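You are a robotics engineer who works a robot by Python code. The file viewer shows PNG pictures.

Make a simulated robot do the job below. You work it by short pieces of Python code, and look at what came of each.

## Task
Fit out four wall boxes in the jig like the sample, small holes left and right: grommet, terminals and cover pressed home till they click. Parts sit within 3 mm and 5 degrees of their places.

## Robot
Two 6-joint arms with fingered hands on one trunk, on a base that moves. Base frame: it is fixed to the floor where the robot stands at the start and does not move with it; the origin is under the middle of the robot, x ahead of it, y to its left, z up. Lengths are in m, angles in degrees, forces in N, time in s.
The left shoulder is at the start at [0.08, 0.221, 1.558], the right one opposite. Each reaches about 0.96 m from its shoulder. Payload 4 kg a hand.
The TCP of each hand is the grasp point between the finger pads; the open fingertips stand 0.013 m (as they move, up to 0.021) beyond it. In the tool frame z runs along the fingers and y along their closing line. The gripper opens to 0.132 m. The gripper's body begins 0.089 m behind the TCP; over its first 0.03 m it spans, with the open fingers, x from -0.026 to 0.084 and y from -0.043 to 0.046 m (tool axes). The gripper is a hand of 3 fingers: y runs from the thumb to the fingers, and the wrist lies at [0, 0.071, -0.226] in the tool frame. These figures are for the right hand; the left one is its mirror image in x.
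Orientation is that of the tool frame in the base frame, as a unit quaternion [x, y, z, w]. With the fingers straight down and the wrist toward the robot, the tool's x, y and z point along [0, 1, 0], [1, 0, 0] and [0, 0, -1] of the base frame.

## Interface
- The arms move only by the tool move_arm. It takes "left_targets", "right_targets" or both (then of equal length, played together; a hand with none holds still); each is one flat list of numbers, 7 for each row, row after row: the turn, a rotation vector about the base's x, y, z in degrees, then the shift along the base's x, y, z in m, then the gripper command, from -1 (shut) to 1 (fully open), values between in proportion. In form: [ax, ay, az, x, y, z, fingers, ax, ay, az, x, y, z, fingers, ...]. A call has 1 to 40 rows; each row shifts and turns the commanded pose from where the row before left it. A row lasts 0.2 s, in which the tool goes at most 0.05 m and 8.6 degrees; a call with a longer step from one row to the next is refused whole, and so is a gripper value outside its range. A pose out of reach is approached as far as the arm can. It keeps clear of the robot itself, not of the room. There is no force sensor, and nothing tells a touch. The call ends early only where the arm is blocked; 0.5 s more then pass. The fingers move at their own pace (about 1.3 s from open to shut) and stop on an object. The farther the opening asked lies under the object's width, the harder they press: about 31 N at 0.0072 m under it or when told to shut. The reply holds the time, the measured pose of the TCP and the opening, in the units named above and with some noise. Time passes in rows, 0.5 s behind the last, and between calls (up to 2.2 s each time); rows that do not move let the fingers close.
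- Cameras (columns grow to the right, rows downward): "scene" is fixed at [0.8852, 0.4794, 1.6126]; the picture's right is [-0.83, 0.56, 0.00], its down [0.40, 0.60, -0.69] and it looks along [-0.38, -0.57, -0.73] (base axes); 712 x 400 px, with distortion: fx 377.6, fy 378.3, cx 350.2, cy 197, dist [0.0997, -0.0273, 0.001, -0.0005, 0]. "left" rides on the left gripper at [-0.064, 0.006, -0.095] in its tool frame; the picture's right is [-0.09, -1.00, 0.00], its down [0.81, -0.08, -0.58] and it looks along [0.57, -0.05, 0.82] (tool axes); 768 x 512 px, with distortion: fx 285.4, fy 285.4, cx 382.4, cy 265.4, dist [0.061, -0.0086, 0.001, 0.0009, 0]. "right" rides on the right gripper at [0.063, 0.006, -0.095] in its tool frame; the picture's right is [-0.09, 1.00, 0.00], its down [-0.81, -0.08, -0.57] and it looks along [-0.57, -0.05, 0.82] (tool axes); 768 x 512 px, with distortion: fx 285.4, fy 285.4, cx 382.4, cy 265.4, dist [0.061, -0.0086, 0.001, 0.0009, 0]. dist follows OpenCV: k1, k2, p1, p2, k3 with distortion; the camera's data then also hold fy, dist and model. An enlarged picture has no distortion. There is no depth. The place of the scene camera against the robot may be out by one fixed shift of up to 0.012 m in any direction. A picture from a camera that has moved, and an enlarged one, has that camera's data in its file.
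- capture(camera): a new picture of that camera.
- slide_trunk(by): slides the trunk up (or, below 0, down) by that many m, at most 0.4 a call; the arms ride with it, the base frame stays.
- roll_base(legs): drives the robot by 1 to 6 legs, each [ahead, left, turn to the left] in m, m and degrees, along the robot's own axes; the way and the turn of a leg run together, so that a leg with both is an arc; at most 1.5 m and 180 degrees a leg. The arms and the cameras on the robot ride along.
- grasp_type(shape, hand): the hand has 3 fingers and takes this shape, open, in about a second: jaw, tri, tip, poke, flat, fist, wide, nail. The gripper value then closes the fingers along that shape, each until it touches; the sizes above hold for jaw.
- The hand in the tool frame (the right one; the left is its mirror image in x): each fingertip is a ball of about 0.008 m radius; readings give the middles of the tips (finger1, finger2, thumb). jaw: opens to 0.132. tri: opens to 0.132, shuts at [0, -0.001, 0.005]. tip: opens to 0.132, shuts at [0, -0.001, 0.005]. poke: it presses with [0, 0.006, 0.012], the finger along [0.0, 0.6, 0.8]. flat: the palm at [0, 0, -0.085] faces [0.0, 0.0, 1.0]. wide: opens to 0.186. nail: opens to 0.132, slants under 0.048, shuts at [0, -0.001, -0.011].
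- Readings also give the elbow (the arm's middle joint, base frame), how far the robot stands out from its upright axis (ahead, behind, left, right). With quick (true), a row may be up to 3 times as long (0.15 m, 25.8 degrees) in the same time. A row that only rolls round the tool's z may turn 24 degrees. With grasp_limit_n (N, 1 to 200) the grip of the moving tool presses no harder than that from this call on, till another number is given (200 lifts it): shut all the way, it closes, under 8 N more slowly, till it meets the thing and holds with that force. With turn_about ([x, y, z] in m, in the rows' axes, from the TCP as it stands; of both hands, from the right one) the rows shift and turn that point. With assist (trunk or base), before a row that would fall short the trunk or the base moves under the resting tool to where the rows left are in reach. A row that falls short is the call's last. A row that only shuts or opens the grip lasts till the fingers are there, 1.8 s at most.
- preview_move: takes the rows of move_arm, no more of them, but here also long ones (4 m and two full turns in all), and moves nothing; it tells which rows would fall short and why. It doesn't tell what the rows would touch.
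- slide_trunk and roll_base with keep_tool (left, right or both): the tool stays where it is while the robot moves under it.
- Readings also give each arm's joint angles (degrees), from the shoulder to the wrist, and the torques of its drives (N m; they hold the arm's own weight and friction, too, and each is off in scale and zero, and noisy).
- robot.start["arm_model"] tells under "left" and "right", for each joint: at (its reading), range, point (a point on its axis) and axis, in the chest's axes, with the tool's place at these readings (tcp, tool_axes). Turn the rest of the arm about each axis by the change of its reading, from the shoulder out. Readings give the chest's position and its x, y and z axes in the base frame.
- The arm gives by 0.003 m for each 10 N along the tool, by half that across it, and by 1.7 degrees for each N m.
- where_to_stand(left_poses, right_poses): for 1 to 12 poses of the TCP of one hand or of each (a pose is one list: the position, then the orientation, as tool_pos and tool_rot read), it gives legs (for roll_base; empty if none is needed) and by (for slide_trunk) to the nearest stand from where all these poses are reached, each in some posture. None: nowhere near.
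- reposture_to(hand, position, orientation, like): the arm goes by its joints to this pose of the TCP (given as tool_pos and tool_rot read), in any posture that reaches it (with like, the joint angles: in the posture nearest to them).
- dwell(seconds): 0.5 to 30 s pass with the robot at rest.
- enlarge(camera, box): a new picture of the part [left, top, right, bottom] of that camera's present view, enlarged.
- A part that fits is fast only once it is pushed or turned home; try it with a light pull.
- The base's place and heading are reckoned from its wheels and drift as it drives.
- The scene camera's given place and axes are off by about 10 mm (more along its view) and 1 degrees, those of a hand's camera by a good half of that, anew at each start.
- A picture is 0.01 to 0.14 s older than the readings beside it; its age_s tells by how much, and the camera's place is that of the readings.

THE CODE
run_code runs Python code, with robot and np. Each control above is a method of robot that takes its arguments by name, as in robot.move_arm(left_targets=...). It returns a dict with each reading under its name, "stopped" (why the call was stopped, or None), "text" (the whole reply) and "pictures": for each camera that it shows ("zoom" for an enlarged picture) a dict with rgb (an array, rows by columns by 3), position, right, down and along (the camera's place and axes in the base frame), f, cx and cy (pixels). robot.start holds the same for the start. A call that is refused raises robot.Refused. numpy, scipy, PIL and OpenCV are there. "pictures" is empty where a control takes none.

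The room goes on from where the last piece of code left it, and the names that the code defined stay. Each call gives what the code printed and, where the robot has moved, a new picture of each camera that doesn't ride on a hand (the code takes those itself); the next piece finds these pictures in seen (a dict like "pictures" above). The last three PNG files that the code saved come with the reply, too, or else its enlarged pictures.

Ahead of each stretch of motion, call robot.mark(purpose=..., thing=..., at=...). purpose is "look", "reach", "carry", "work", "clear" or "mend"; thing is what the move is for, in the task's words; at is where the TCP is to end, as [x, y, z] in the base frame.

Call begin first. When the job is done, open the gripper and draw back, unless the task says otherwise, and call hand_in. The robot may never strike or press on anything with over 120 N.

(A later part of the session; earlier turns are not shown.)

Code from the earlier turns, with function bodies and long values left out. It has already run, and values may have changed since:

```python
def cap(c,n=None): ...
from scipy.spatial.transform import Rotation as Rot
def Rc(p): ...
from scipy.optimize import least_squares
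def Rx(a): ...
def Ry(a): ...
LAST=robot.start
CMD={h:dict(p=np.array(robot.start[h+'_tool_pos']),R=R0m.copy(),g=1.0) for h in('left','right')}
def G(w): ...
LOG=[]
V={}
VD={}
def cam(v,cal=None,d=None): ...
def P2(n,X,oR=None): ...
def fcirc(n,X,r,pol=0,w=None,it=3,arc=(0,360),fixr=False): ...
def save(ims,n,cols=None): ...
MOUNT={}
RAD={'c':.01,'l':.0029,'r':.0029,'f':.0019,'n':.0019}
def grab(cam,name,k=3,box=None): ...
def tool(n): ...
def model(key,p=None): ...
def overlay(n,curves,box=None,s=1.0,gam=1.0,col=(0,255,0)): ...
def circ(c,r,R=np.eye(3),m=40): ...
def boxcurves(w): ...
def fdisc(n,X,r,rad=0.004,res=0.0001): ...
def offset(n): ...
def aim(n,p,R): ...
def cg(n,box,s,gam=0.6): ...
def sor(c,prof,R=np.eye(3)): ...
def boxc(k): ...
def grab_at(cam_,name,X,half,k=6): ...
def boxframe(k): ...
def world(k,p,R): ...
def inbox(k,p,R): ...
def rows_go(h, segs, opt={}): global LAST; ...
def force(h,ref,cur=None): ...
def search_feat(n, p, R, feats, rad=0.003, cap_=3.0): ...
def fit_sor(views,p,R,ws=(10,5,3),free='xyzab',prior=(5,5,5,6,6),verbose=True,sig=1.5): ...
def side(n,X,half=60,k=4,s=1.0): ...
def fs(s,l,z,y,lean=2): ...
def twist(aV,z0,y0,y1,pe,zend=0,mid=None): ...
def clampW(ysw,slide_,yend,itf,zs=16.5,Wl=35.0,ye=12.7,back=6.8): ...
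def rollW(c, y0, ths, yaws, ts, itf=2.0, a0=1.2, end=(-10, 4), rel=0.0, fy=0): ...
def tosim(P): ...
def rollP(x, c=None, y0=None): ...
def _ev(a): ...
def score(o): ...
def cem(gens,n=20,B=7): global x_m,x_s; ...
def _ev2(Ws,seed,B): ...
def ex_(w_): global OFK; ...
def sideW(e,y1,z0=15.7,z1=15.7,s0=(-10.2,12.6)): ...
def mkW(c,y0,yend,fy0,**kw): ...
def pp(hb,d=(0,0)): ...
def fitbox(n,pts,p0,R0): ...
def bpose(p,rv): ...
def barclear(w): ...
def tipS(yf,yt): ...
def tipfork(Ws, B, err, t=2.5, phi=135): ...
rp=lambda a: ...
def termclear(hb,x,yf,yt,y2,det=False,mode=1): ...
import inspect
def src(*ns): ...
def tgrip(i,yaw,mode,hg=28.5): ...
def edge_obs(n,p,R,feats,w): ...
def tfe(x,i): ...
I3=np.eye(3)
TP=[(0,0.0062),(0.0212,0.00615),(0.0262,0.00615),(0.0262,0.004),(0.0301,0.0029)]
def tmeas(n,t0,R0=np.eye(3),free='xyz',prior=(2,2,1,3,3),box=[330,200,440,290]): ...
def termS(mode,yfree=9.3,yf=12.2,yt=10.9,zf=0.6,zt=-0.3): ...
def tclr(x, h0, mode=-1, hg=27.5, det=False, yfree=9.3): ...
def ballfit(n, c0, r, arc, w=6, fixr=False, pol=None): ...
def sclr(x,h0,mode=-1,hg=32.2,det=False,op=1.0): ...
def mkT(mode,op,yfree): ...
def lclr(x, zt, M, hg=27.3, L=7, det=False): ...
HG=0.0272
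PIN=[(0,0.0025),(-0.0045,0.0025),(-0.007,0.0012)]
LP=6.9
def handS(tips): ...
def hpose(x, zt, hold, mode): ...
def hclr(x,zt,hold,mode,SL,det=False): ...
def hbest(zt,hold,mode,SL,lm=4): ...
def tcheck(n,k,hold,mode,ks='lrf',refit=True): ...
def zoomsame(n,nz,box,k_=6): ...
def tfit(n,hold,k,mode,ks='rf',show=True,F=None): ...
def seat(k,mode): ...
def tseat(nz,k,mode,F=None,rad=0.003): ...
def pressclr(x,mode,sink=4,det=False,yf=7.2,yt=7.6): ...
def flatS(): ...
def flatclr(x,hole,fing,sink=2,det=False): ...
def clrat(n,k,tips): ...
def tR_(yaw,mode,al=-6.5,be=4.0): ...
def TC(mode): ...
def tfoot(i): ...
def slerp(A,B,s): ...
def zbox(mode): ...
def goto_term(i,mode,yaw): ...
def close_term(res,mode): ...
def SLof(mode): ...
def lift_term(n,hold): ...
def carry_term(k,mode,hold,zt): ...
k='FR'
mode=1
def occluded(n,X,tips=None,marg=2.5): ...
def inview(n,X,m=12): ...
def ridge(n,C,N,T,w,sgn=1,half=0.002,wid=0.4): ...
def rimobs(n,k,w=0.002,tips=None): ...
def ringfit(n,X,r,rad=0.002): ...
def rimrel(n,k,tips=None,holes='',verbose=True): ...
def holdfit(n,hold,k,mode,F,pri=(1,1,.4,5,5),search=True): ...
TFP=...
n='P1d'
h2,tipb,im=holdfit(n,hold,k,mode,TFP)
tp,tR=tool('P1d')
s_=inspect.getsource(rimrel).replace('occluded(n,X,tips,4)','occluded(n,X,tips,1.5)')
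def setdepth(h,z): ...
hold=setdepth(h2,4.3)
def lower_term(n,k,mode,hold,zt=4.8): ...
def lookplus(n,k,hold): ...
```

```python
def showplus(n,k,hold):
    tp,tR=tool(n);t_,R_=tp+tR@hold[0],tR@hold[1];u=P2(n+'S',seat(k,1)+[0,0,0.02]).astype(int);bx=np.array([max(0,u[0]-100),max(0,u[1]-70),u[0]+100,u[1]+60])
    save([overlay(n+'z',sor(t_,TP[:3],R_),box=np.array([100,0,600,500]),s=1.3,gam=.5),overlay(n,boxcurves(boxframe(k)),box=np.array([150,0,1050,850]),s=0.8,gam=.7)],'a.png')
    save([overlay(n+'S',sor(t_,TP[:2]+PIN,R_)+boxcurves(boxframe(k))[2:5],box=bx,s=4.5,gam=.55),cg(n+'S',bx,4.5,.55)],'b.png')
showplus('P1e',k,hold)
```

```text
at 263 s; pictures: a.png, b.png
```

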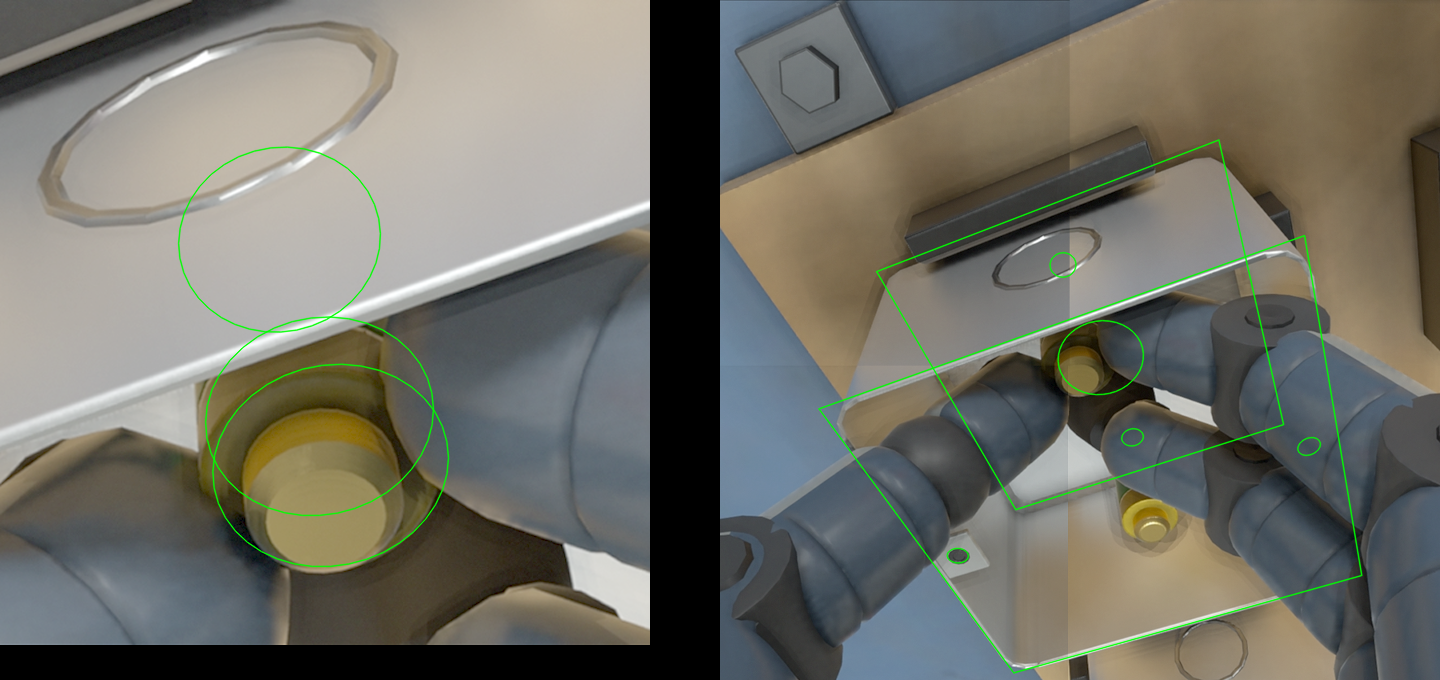

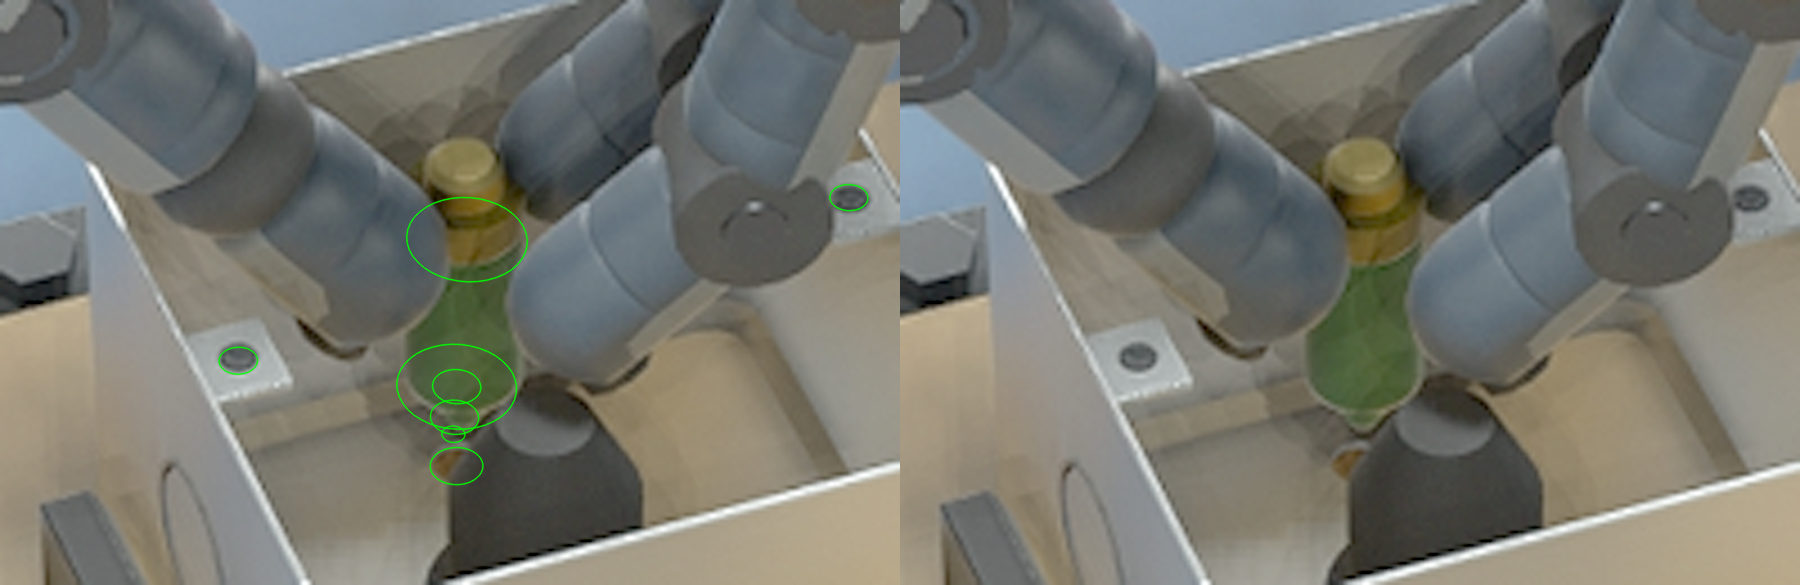

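```python
print(force('right',LOG[-2],LOG[-1]))
def lugshift(n,k):
    d=[]
    for h_ in'fn':
        X=model('bxj'+k+'.'+h_);b=fdisc(n,X,RAD[h_],0.0025);b,rr,e=fcirc(n,b,RAD[h_],1,w=0.0008,fixr=True);d.append(P2(n,b)-P2(n,X))
    return np.array(d)
SS=[('arc',0,0.0061,-80,80,[.5,-.3,.7]),('arc',0.0212,0.00615,-35,35,[-.8,.3,.3])]
for n,m_,h_ in(('S21','P1d',hold),('P1eS','P1e',hold)):
    tp,tR=tool(m_);t_,R_=tp+tR@h_[0],tR@h_[1];print(n,'lugs px',lugshift(n,k).round(2).tolist(),'px/mm',round(V[n]['f']/np.linalg.norm(cam(n)[0]-t_)/1000,2))
    for nm,F in(('foot',SS[:1]),('band',SS[1:]),('stud',[('arc',0.0305,0.0029,-180,180)])):
        X=search_feat(n,t_,R_,F,0.003,8)[0];print('  ',nm,(P2(n,X)-P2(n,t_+R_[:,2]*F[0][1])).round(1))
rimrel('P1e',k,holes='f');tp,tR=tool('P1e');t_,R_=tp+tR@hold[0],tR@hold[1];print(inbox(k,t_-R_[:,2]*LP/1000,R_)[0].round(2))
s0=seat(k,-1)+[0,0,0.0017];save(overlay('P1e',sor(s0,TP[1:])+boxcurves(boxframe(k)),box=np.array([250,250,950,880]),s=2,gam=.7),'a.png')
```

```text
(array([ 0.7, -0.4,  0.7]), array([ 0.14,  1.02, -0.44,  0.01, -0.05,  0.  ]))
S21 lugs px [[-0.27, 0.16], [-0.13, 0.4]] px/mm 2.18
   foot [-1. -2.]
   band [ 3. -2.]
   stud [-1. -2.]
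P1eS lugs px [[0.04, -0.66], [0.43, 0.28]] px/mm 2.15
   foot [ 2. -5.]
   band [ 3. -4.]
   stud [-3. -2.]
P1e rim [(0, 6, -0.0), (1, 11, 0.0), (3, 15, -0.1)] pts [] cost 0.9 offset [1.2 4.4 1.7] rot [-0.13 -0.26  0.41]
[  0.64 -24.29   5.63]
at 263 s; pictures: a.png
```

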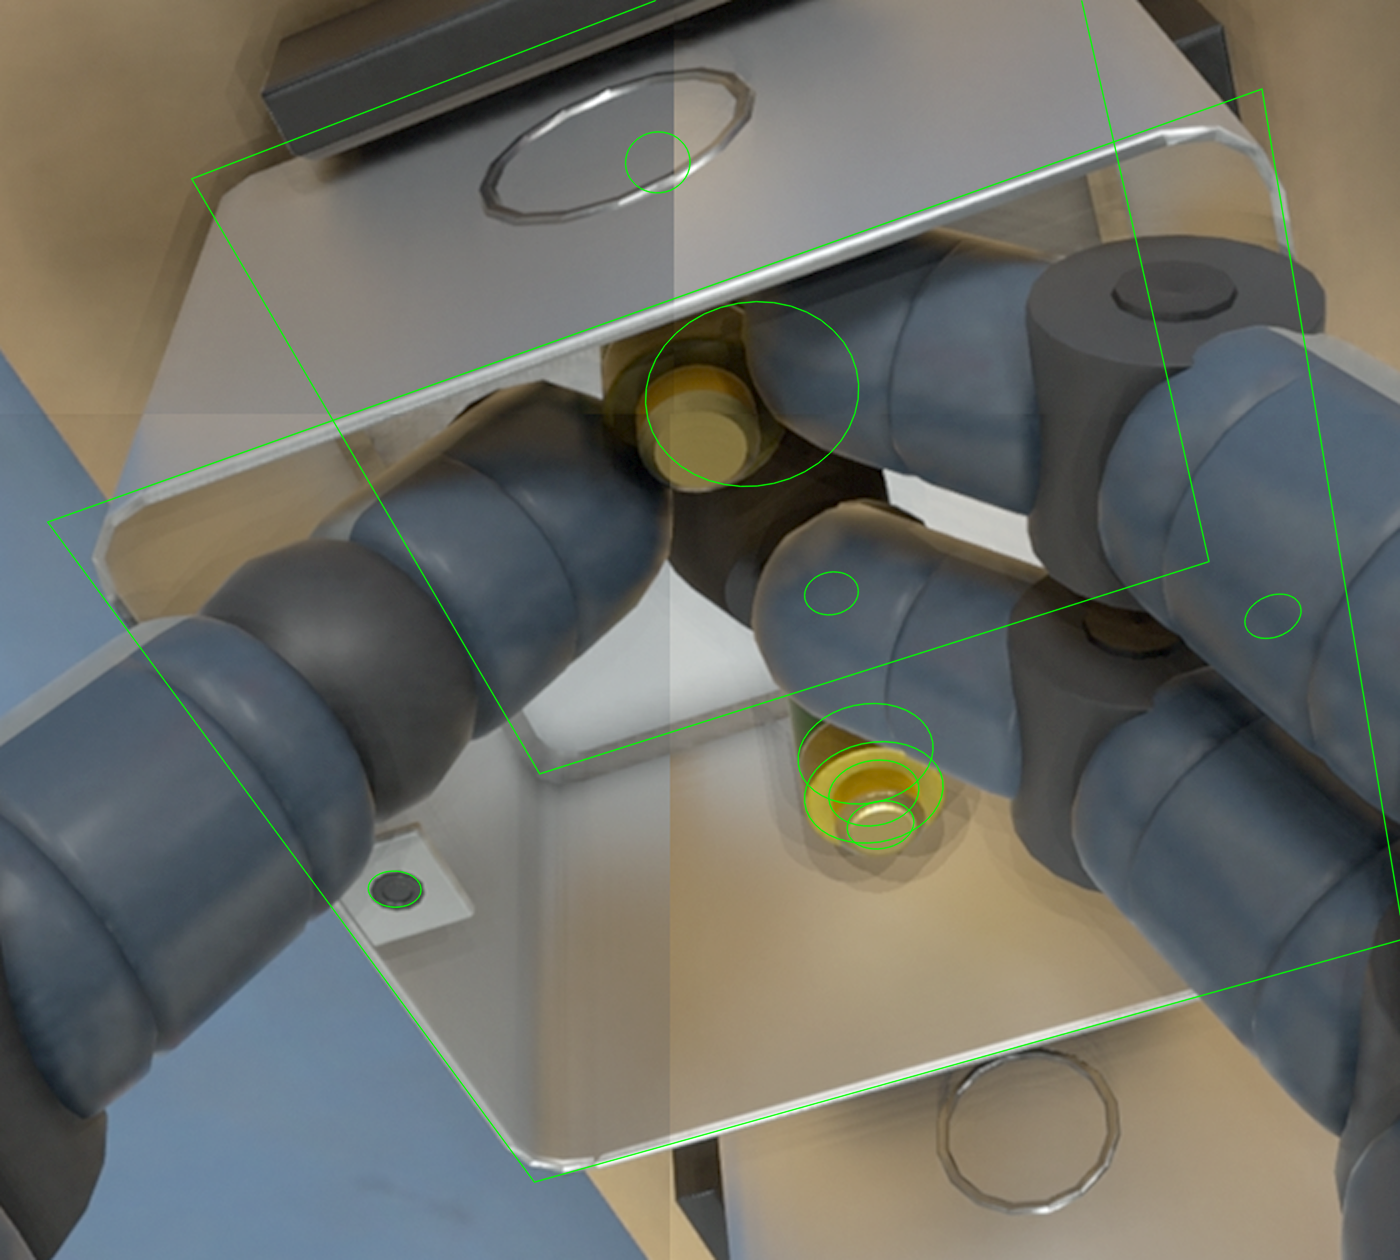

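```python
SF2=[('arc',0,0.0061,-85,85,[.5,-.3,.7]),('arc',0.0212,0.00615,-25,35,[-.8,.3,.3]),('arc',0.0305,0.0029,-180,180,[-.5,-.5,-.5])]
HF2=[('arc',0.02625,0.00615,-50,30,[.5,.5,.7]),('arc',0.02625,0.004,-60,60,[-.5,-.5,0]),('arc',0.0305,0.0029,-180,180)]
# check of the features on the earlier pair, where the hand camera saw the whole terminal
def shiftview(n,k):
    d=lugshift(n,k).mean(0);V[n]['cx']+=d[0];V[n]['cy']+=d[1];return d
shiftview('S21',k);shiftview('P1eS',k)
tp,tR=tool('P1d');VD['P1dz']=VD['P1d'].copy();t_,R_=tp+tR@h2[0],tR@h2[1]
ta,Ra=fit_sor({'P1dz':TFP+HF2[1:],'S21':SF2},t_,R_,ws=(30,20,10),prior=(2,2,2,5,5));print('P1d tip',inbox(k,ta-Ra[:,2]*LP/1000,Ra)[0].round(2),inbox(k,t_-R_[:,2]*LP/1000,R_)[0].round(2),'head',(tR.T@(ta+Ra@[0,0,HG]-tp)*1000).round(1))
tp,tR=tool('P1e');VD['P1ez']=VD['P1e'].copy();t_,R_=tp+tR@hold[0],tR@hold[1];Rb=boxframe(k)[1]
t_=t_+Rb@[-0.002,-0.0015,0.0005];R_=Rb@Ry(5.5)@Rx(-2)@Rb.T@R_
tb_,Rb_=fit_sor({'P1ez':HF2,'P1eS':SF2},t_,R_,ws=(8,6,4),prior=(2,2,2,5,5));print('P1e tip',inbox(k,tb_-Rb_[:,2]*LP/1000,Rb_)[0].round(2),'lean',np.degrees(inbox(k,tb_,Rb_)[1][:2,2]).round(1),'head',(tR.T@(tb_+Rb_@[0,0,HG]-tp)*1000).round(1))
PIN=[(-0.0046,0.0026),(-0.0069,0.0012)];TP=[(0,0.0061),(0.0212,0.00615),(0.02625,0.00615),(0.02625,0.004),(0.0305,0.0029)]
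def sbox(n,X,a=45,b=55): u=P2(n,X).astype(int);return np.array([max(0,u[0]-a),max(0,u[1]-b),u[0]+a,u[1]+b])
save([overlay('S21',sor(ta,TP[:2]+TP[4:]+PIN,Ra),box=sbox('S21',ta+[0,0,.012],30,45),s=8,gam=.5),overlay('P1eS',sor(tb_,TP[:2]+TP[4:]+PIN,Rb_)+boxcurves(boxframe(k))[2:3],box=sbox('P1eS',tb_+[0,0,.008],30,45),s=8,gam=.5),overlay('P1ez',sor(tb_,TP[1:],Rb_),box=np.array([220,200,480,480]),s=2.4,gam=.5)],'a.png')
```

```text
fit [ 0.4436 -0.1306  0.8985] tilt [-1.1  1.8] [('P1dz', [(0, -0.4, 1.8), (1, -0.2, 2.3), (2, 0.1, 0.5), (3, -0.0, 3.3), (4, 5.9, 0.9), (5, -3.8, 3.2)]), ('S21', [(0, -0.3, 0.5), (1, 0.2, 0.5), (2, -0.7, 0.2)])]
P1d tip [  0.84 -24.1   30.53] [  0.86 -23.99  30.21] head [6.8 0.8 3.5]
fit [ 0.4419 -0.1315  0.8752] tilt [1.2 2.1] [('P1ez', [(0, -2.5, 2.1), (1, 0.3, 0.2), (2, -2.4, 1.5)]), ('P1eS', [(0, 0.3, 0.4), (1, 0.1, 0.2), (2, -0.5, 0.5)])]
P1e tip [ -0.8  -25.46   7.18] lean [0.7 2.3] head [7.  0.2 2.7]
at 263 s; pictures: a.png
```

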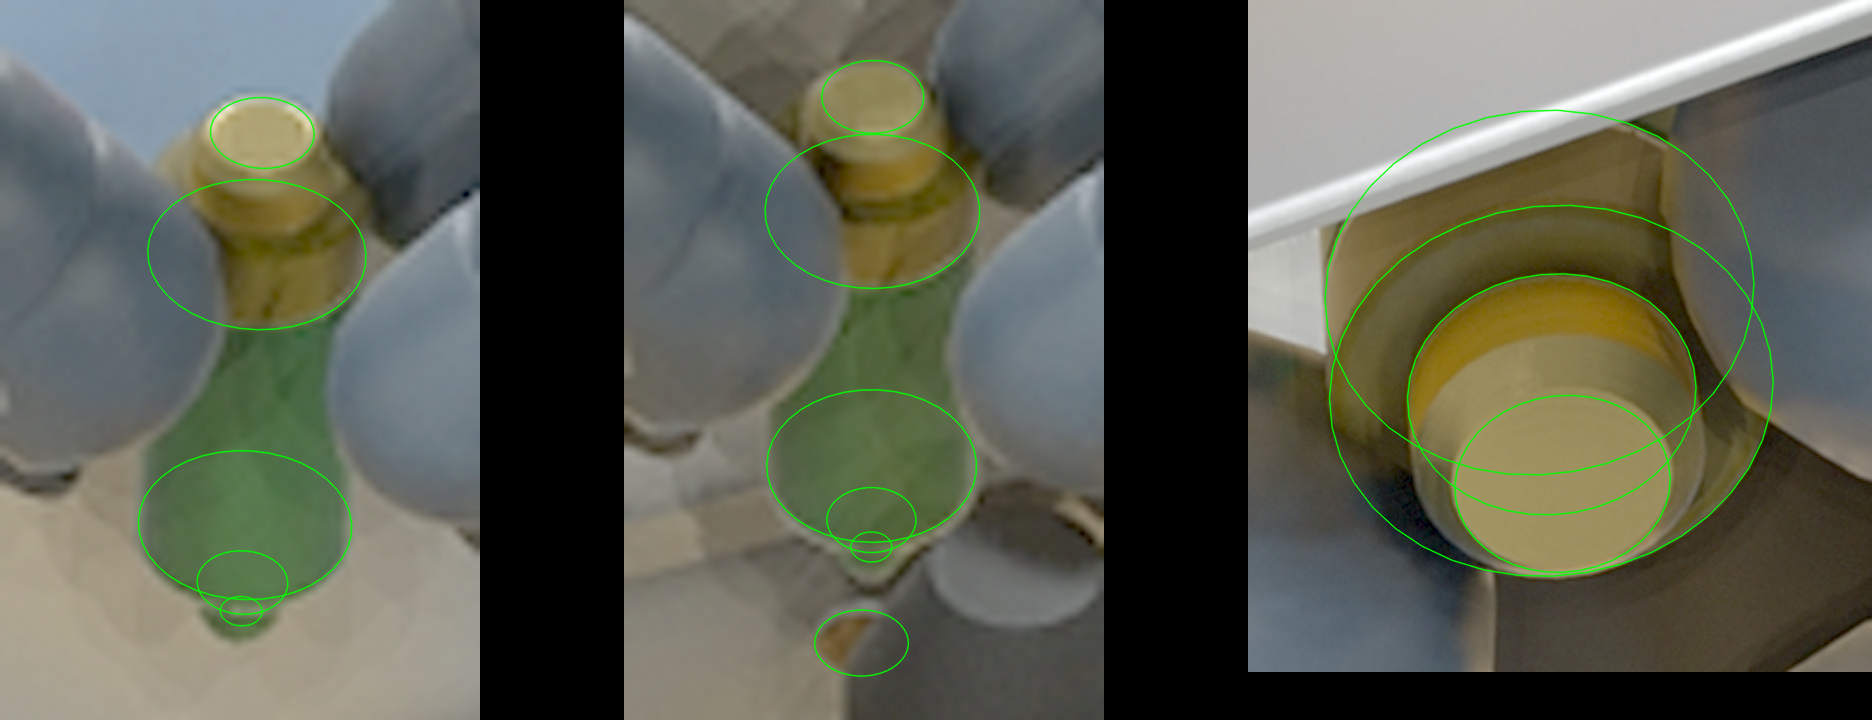

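```python
SF2=[('arc',0,0.00595,-85,85,[.5,-.3,.7]),('arc',0.0212,0.00615,-25,35,[-.8,.3,.3]),('arc',0.0302,0.0027,-180,180,[-.5,-.5,-.5])]
HF2=[('arc',0.02625,0.004,-70,70,[-.5,-.5,0]),('arc',0.0301,0.0029,-180,180,[-.4,-.4,-.4])];TP[4]=(0.0301,0.0029)
def bothfit(n,k,hold,take=True,F=None):
    nz=n+'z';ns=n+'S'
    if take:
        cap('right');grab('right',n,3,[200,90,600,400]);rimrel(n,k);zoomsame(n,nz,zbox(1));cap('scene');grab_at('scene',ns,seat(k,1)+[0,0,0.03],16,6)
        d=lugshift(ns,k);print('lugs px',d.round(1).tolist());d=d.mean(0) if np.abs(d[0]-d[1]).max()<1.5 else d[np.linalg.norm(d,axis=1).argmin()];V[ns]['cx']+=d[0];V[ns]['cy']+=d[1]
    tp,tR=tool(n);t_,R_=tp+tR@hold[0],tR@hold[1];print('pin tip if hold unchanged',inbox(k,t_-R_[:,2]*LP/1000,R_)[0].round(2))
    t2,R2=fit_sor({nz:HF2,ns:F or SF2},t_,R_,ws=(40,20,10) if False else (14,8,4),prior=(2,2,1,5,5));tipb=inbox(k,t2-R2[:,2]*LP/1000,R2)[0]
    print('pin tip',tipb.round(2),'lean',np.degrees(inbox(k,t2,R2)[1][:2,2]).round(1),'head',(tR.T@(t2+R2@[0,0,HG]-tp)*1000).round(1))
    bx=sbox(ns,t2+[0,0,.008],32,45);u=P2(nz,t2+R2[:,2]*0.026).astype(int)
    save([overlay(ns,sor(t2,TP[:2]+TP[4:]+PIN[1:],R2)+boxcurves(boxframe(k))[2:3],box=bx,s=8,gam=.5),cg(ns,bx,8,.5),overlay(nz,sor(t2,TP[1:],R2),box=np.array([u[0]-130,u[1]-140,u[0]+130,u[1]+140]),s=2.4,gam=.5)],'a.png')
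    return (tR.T@(t2-tp),tR.T@R2),tipb
tp,tR=tool('P1e');hold=(tR.T@(tb_-tp),tR.T@Rb_);hold,tipb=bothfit('P1e',k,hold,False)
def nudge(k,d,n=2): rows_go('right',[(CMD['right']['p']+boxframe(k)[1]@np.array(d,float)/1000,None,None,n)])
nudge(k,(1.1,0.3,0),1)
hold,tipb=bothfit('P1f',k,hold)
```

```text
pin tip if hold unchanged [ -0.8  -25.46   7.18]
fit [ 0.4422 -0.1312  0.8754] tilt [0.6 1.3] [('P1ez', [(0, -0.2, 0.2), (1, -1.2, 1.7)]), ('P1eS', [(0, 0.1, 0.5), (1, -0.4, 0.3), (2, -1.0, 0.5)])]
pin tip [ -0.56 -25.04   7.42] lean [0.2 1.4] head [7.1 0.2 2.4]
right t 263.9 pos [ 0.4448 -0.125   0.9068] err mm [-1.3  3.9  3.2] rot err [ 0.17 -0.02  0.1 ] open 0.007 q [-20.1, -6.9, 0.0, 96.0, -27.2, -65.3, -125.0] chest z 1.5577
   tips [[0.0118, 0.0112, 0.0046], [-0.0116, 0.0106, 0.0042], [0.0, -0.0104, 0.0036]] tq [0.35, 7.28, -0.08, 7.31, -0.25, 0.24, 0.19]
P1f rim [(0, 6, 0.0), (1, 11, 0.0), (3, 15, -0.1)] pts [] cost 0.9 offset [0.1 4.4 1.7] rot [-0.12 -0.24  0.39]
lugs px [[0.2, -1.1], [0.8, 0.2]]
pin tip if hold unchanged [ -0.55 -25.01   7.38]
fit [ 0.4424 -0.1311  0.8751] tilt [0.5 1.6] [('P1fz', [(0, -0.2, 0.2), (1, -1.2, 1.8)]), ('P1fS', [(0, 0.1, 0.5), (1, -0.3, 0.3), (2, -0.8, 0.6)])]
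pin tip [ -0.42 -24.96   7.06] lean [0.1 1.7] head [6.9 0.2 2.7]
at 264 s; pictures: scene, a.png
```

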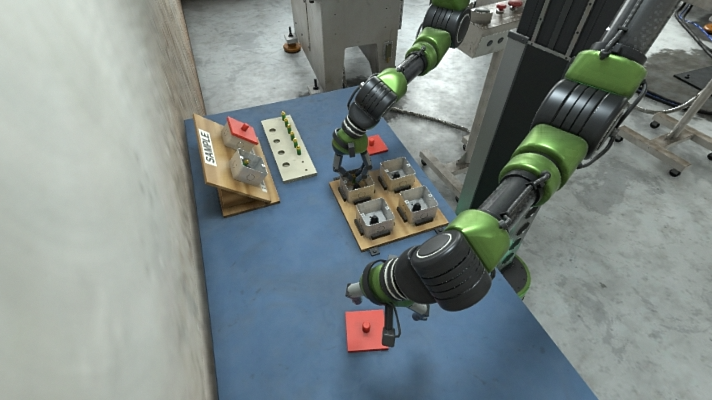

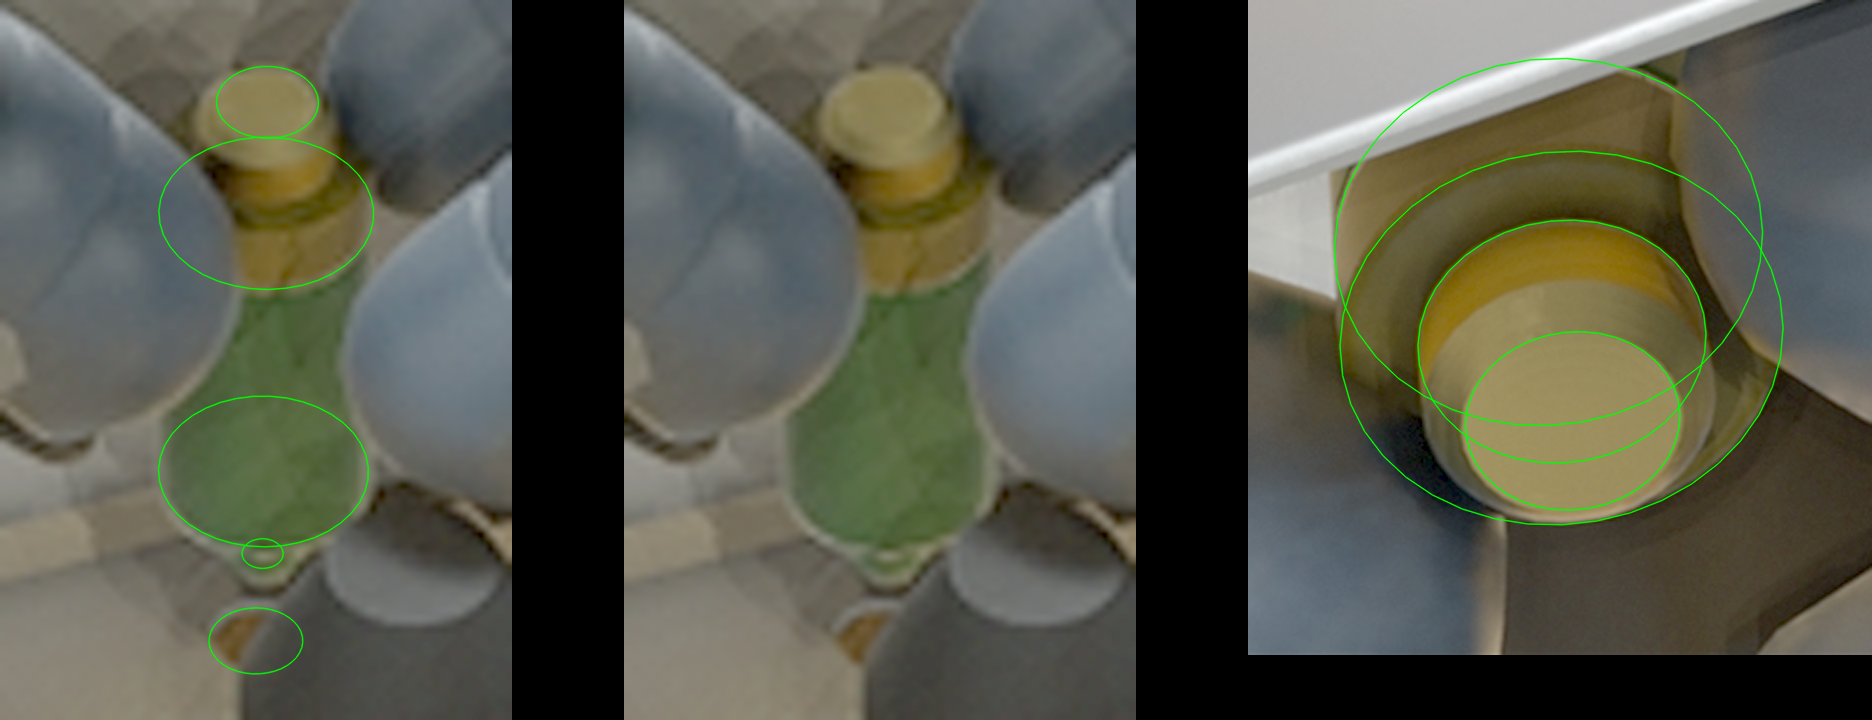

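```python
robot.mark(purpose='clear',thing='terminal',at=CMD['right']['p'].tolist())
rows_go('right',[(CMD['right']['p']+boxframe(k)[1]@[0.0005,0,0],None,G(0.012),1),(None,None,None,1)])
hold,tipb=bothfit('P1g',k,hold)
```

```text
right t 265.1 pos [ 0.4454 -0.1246  0.9073] err mm [-1.2  4.4  3.7] rot err [ 0.13 -0.18 -0.06] open 0.0112 q [-20.1, -6.9, 0.0, 96.0, -27.3, -65.3, -125.0] chest z 1.5577
   tips [[0.0123, 0.0127, 0.0043], [-0.0116, 0.0114, 0.0046], [0.0003, -0.012, 0.0028]] tq [1.25, 6.49, 0.32, 6.94, -0.37, 0.29, 0.02]
P1g rim [(0, 6, 0.0), (1, 11, -0.1), (3, 15, -0.0)] pts [] cost 0.5 offset [-0.1  4.9  2.7] rot [-0.11 -0.22  0.36]
lugs px [[-0.9, -0.6], [-0.1, 0.8]]
pin tip if hold unchanged [ -0.27 -24.5    8.07]
fit [ 0.4426 -0.1302  0.8764] tilt [0.2 0.5] [('P1gz', [(0, -0.0, 0.1), (1, -1.6, 1.7)]), ('P1gS', [(0, 0.2, 0.4), (1, -0.5, 0.1), (2, -1.0, 0.5)])]
pin tip [ -0.41 -23.84   8.33] lean [0.1 0.6] head [7.  0.4 2.5]
at 265 s; pictures: scene, a.png
```

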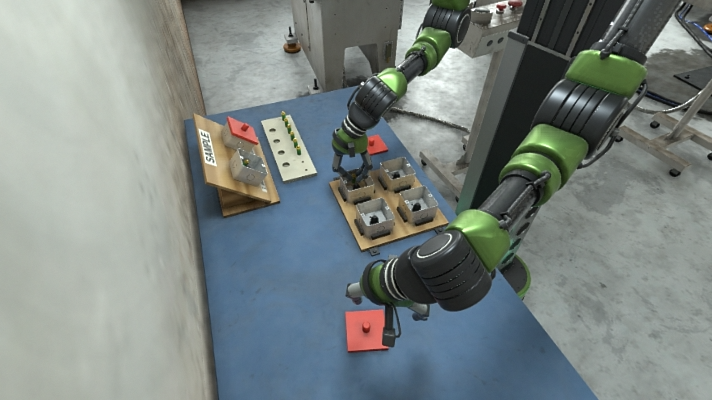

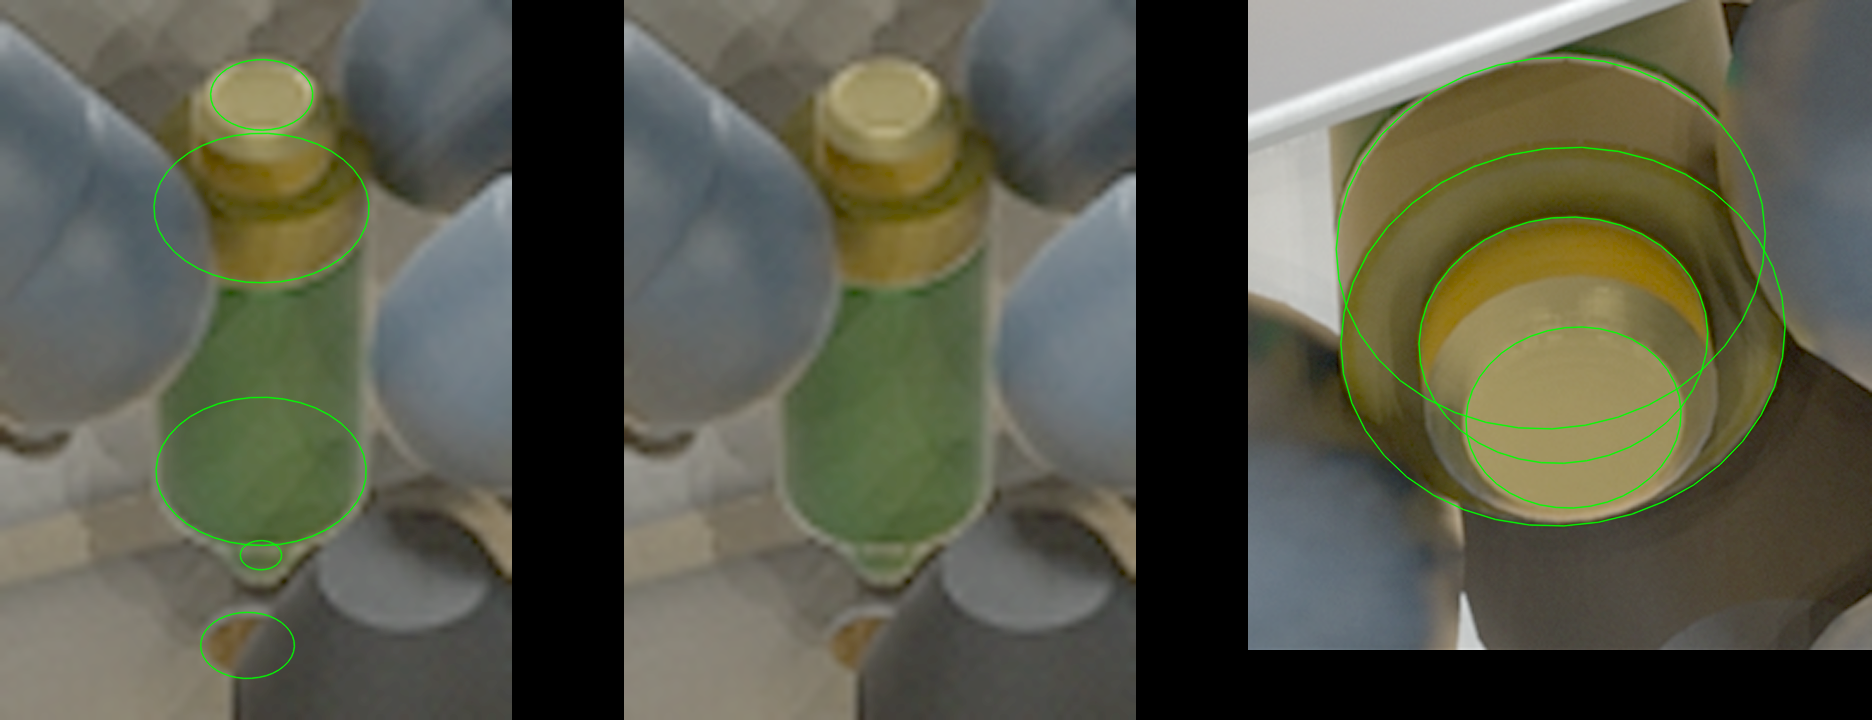

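```python
clrat('P1e',k,[[12,11.2,4.4],[-12,10.6,4.4],[0,-11.2,3.5]]);clrat('P1g',k,[[12,12.7,4.3],[-12,11.8,4.5],[0,-12.2,3.2]])
print([ (l['clock'],l['right_joint torques'],l['chest position'][2]) for l in LOG[-5:]])
tp,tR=tool('P1g');S,lb=handS([[12,12.7,4.3],[-12,11.8,4.5],[0,-12.2,3.2]]);sel=[i for i in range(len(S)) if lb[i][1:] in('0','n') or (lb[i][1:]=='1' and i%3==0)]
def scurves(n):
    o=cam(n)[0];C=[]
    for i in sel:
        X=tp+tR@S[i,:3]/1000;d=(X-o)/np.linalg.norm(X-o);e1=np.cross([0,0,1],d);e1/=np.linalg.norm(e1);C.append(circ(X,S[i,3]/1000,np.c_[e1,np.cross(d,e1),d]))
    return C
im=side('L21',boxc(k)+[0,0,0.055],26,6,1.0)
save(np.ascontiguousarray(overlay('L21',scurves('L21')+boxcurves(boxframe(k))[5:6],box=np.array([0,0,9999,9999]),s=2.6,gam=.7)[::-1,::-1]),'a.png')
grab_at('scene','S22',boxc(k)+[0,-0.01,0.05],18,6);save(cg('S22',[0,0,9999,9999],4,.7),'b.png')
save(cg('P1g',[150,0,1150,850],1.5,.6),'c.png')
```

```text
P1e [  1.6 -17.4  44.1] {'w:f0': (1.0, [-12, -26, 40]), 'g:gn': (1.4, [-6, 0, 31])}
P1g [  1.8 -16.9  45.1] {}
[(259.7, [-0.07, 10.13, 0.23, 7.97, -0.17, 0.18, 0.09], 1.5571), (262.3, [0.43, 6.49, -0.34, 7.64, -0.35, 0.3, 0.11], 1.5571), (263.5, [0.36, 6.89, 0.15, 6.78, -0.18, 0.12, 0.11], 1.5572), (263.9, [0.35, 7.28, -0.08, 7.31, -0.25, 0.24, 0.19], 1.5577), (265.1, [1.25, 6.49, 0.32, 6.94, -0.37, 0.29, 0.02], 1.5577)]
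at 265 s; pictures: a.png, b.png, c.png
```

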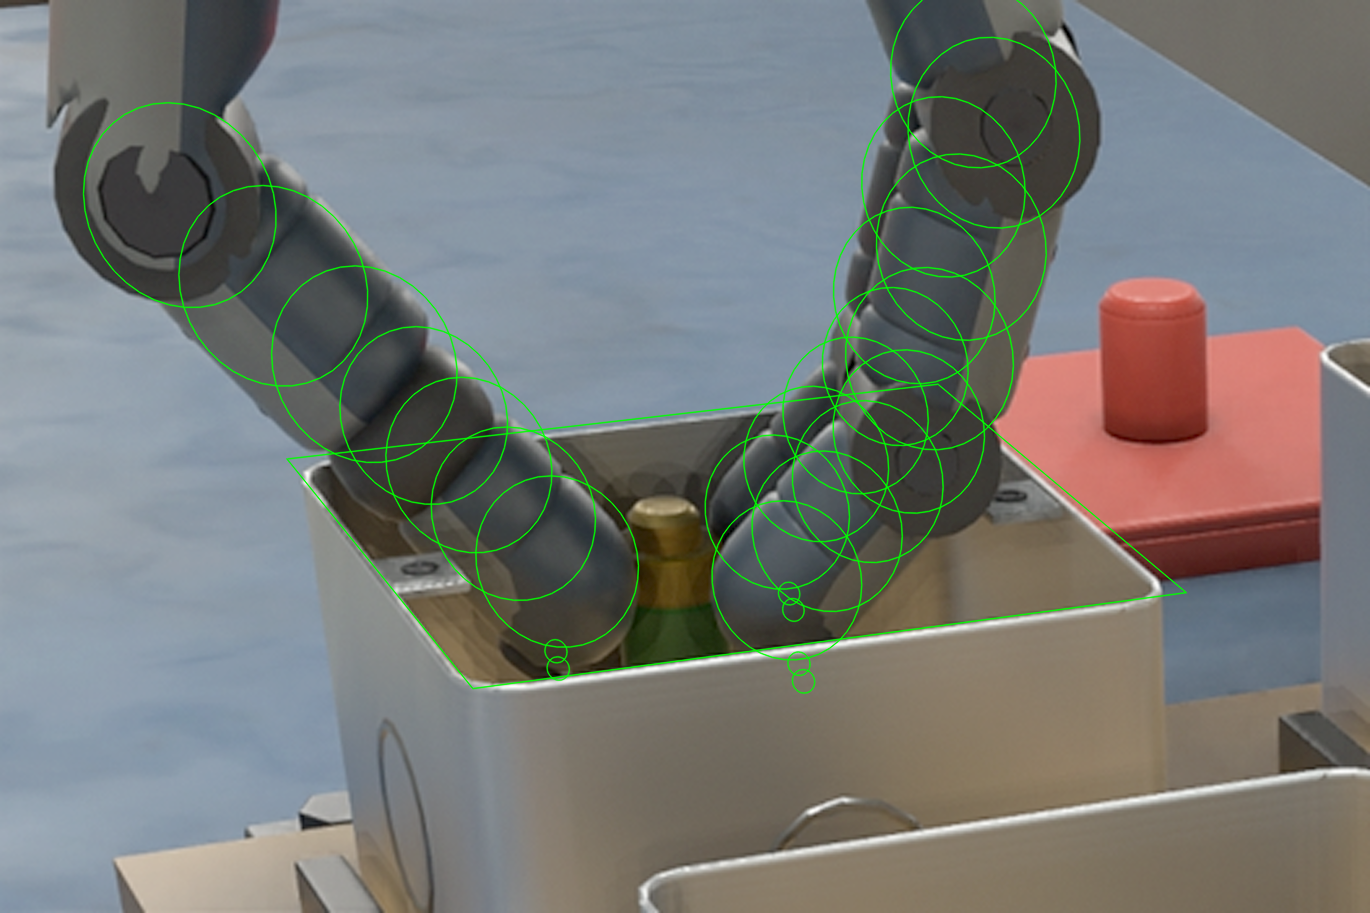

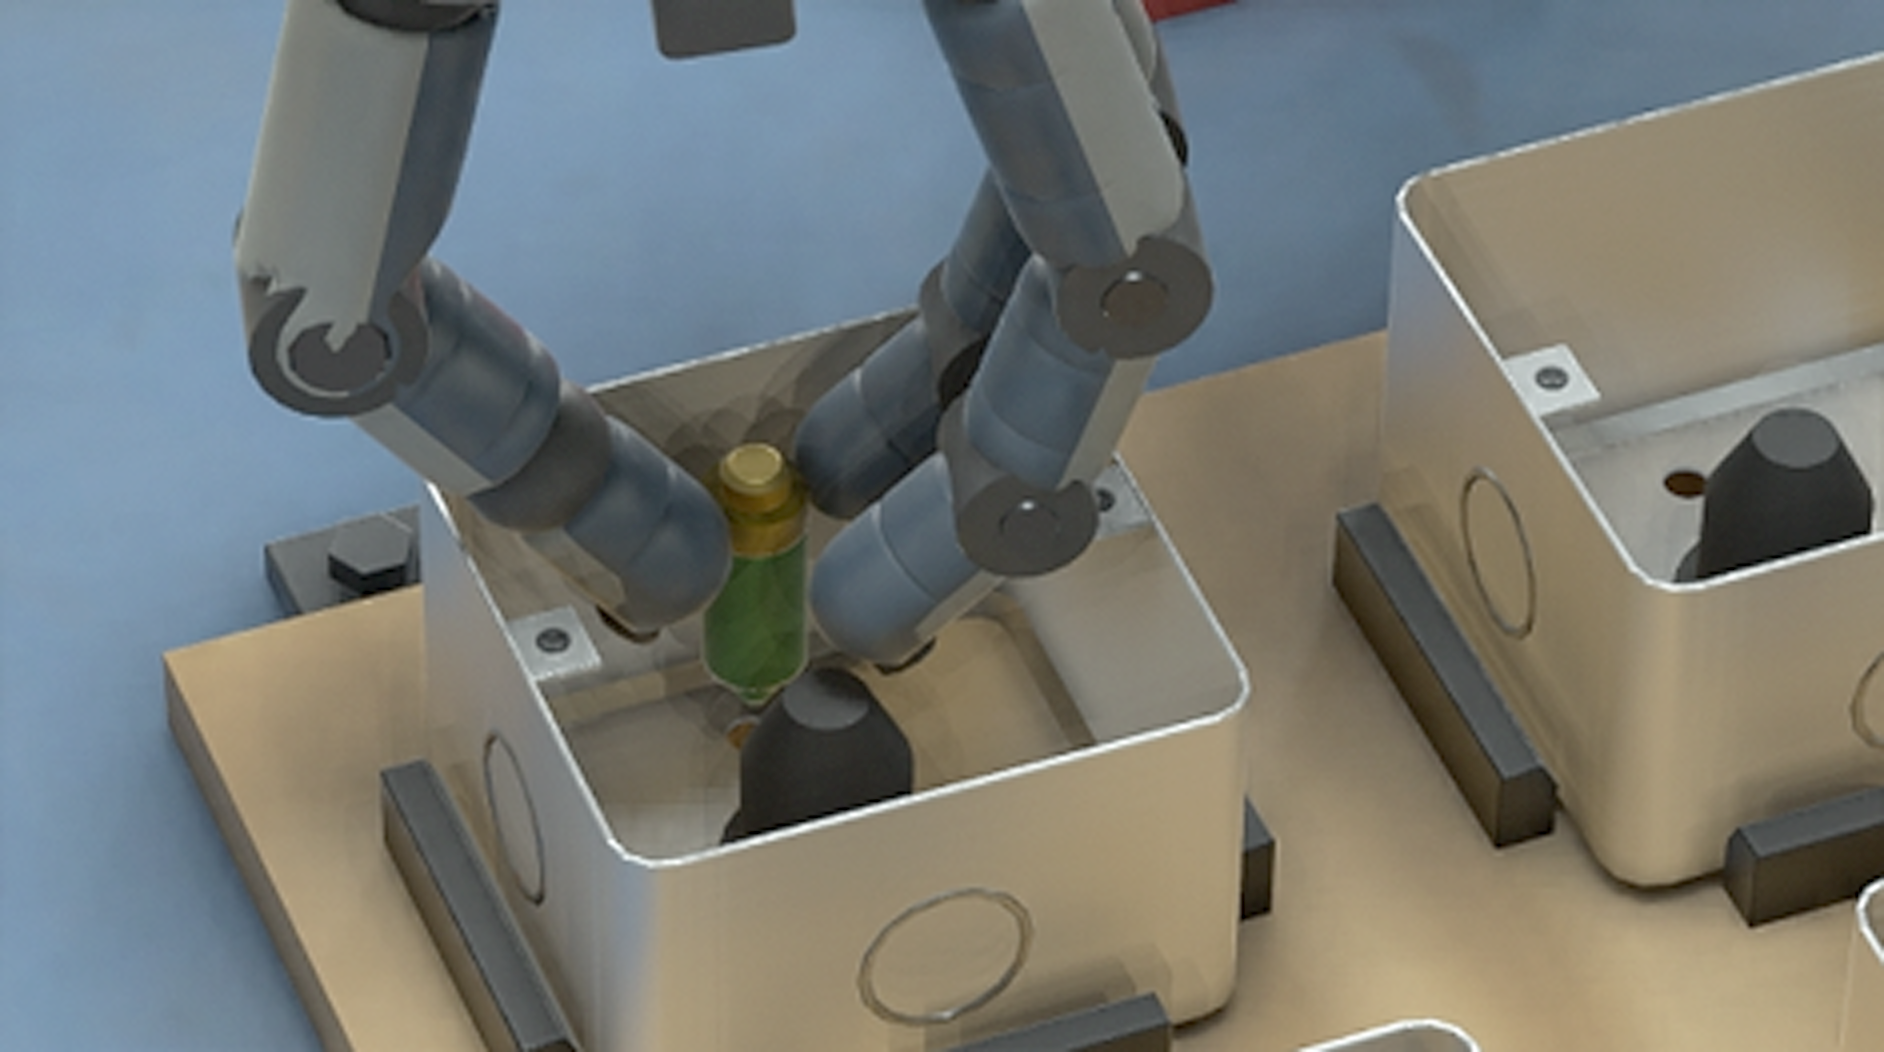

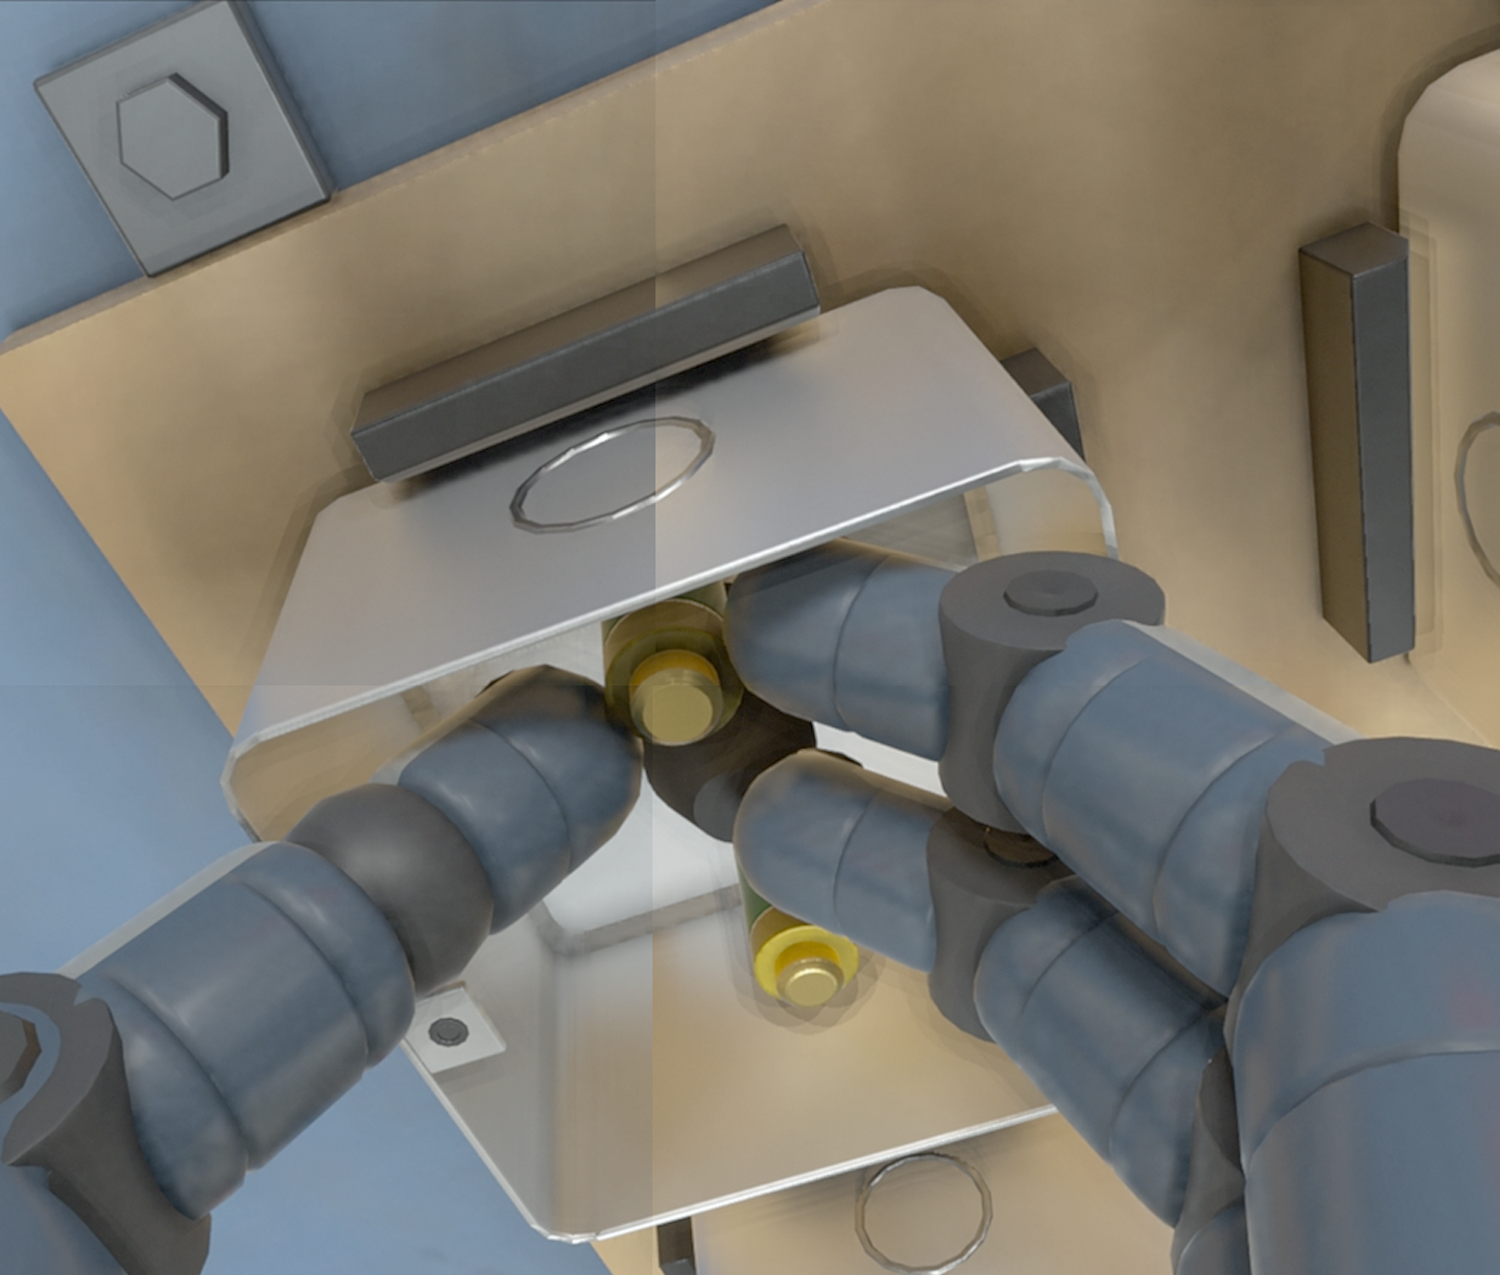

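```python
robot.mark(purpose='carry',thing='terminal',at=CMD['right']['p'].tolist());ref=LOG[-4]
nudge(k,(0.0,-1.8,-1.5),1);print(force('right',ref,LAST))
hold,tipb=bothfit('P1h',k,hold)
```

```text
right t 266.1 pos [ 0.4464 -0.1249  0.9076] err mm [0.3 5.8 5.5] rot err [ 0.05 -0.5   0.09] open 0.0106 q [-20.1, -6.9, 0.0, 96.1, -27.4, -65.1, -124.9] chest z 1.5575
   tips [[0.0118, 0.0129, 0.0054], [-0.0116, 0.0114, 0.0046], [-0.0001, -0.0124, 0.0038]] tq [0.63, 4.61, 0.01, 5.95, -0.64, 0.05, 0.03]
(array([-0.5,  1.8,  4.4]), array([-0.5 , -0.12,  0.03, -0.02, -0.01,  0.06]))
P1h rim [(0, 6, 0.0), (1, 11, -0.1), (3, 15, -0.0)] pts [] cost 0.9 offset [0.3 6.6 4.6] rot [-0.09 -0.19  0.34]
lugs px [[-1.3, -0.5], [-0.5, 0.7]]
pin tip if hold unchanged [ -0.2  -23.87   8.78]
fit [ 0.4445 -0.1292  0.8762] tilt [-2.2  1.2] [('P1hz', [(0, -0.2, 2.6), (1, 0.0, 2.4)]), ('P1hS', [(0, 0.2, 0.9), (1, -0.5, 1.1), (2, -0.0, 0.9)])]
pin tip [  1.55 -22.49   8.18] lean [-2.5  0.6] head [5.5 0.3 3.2]
at 266 s; pictures: scene, a.png
```

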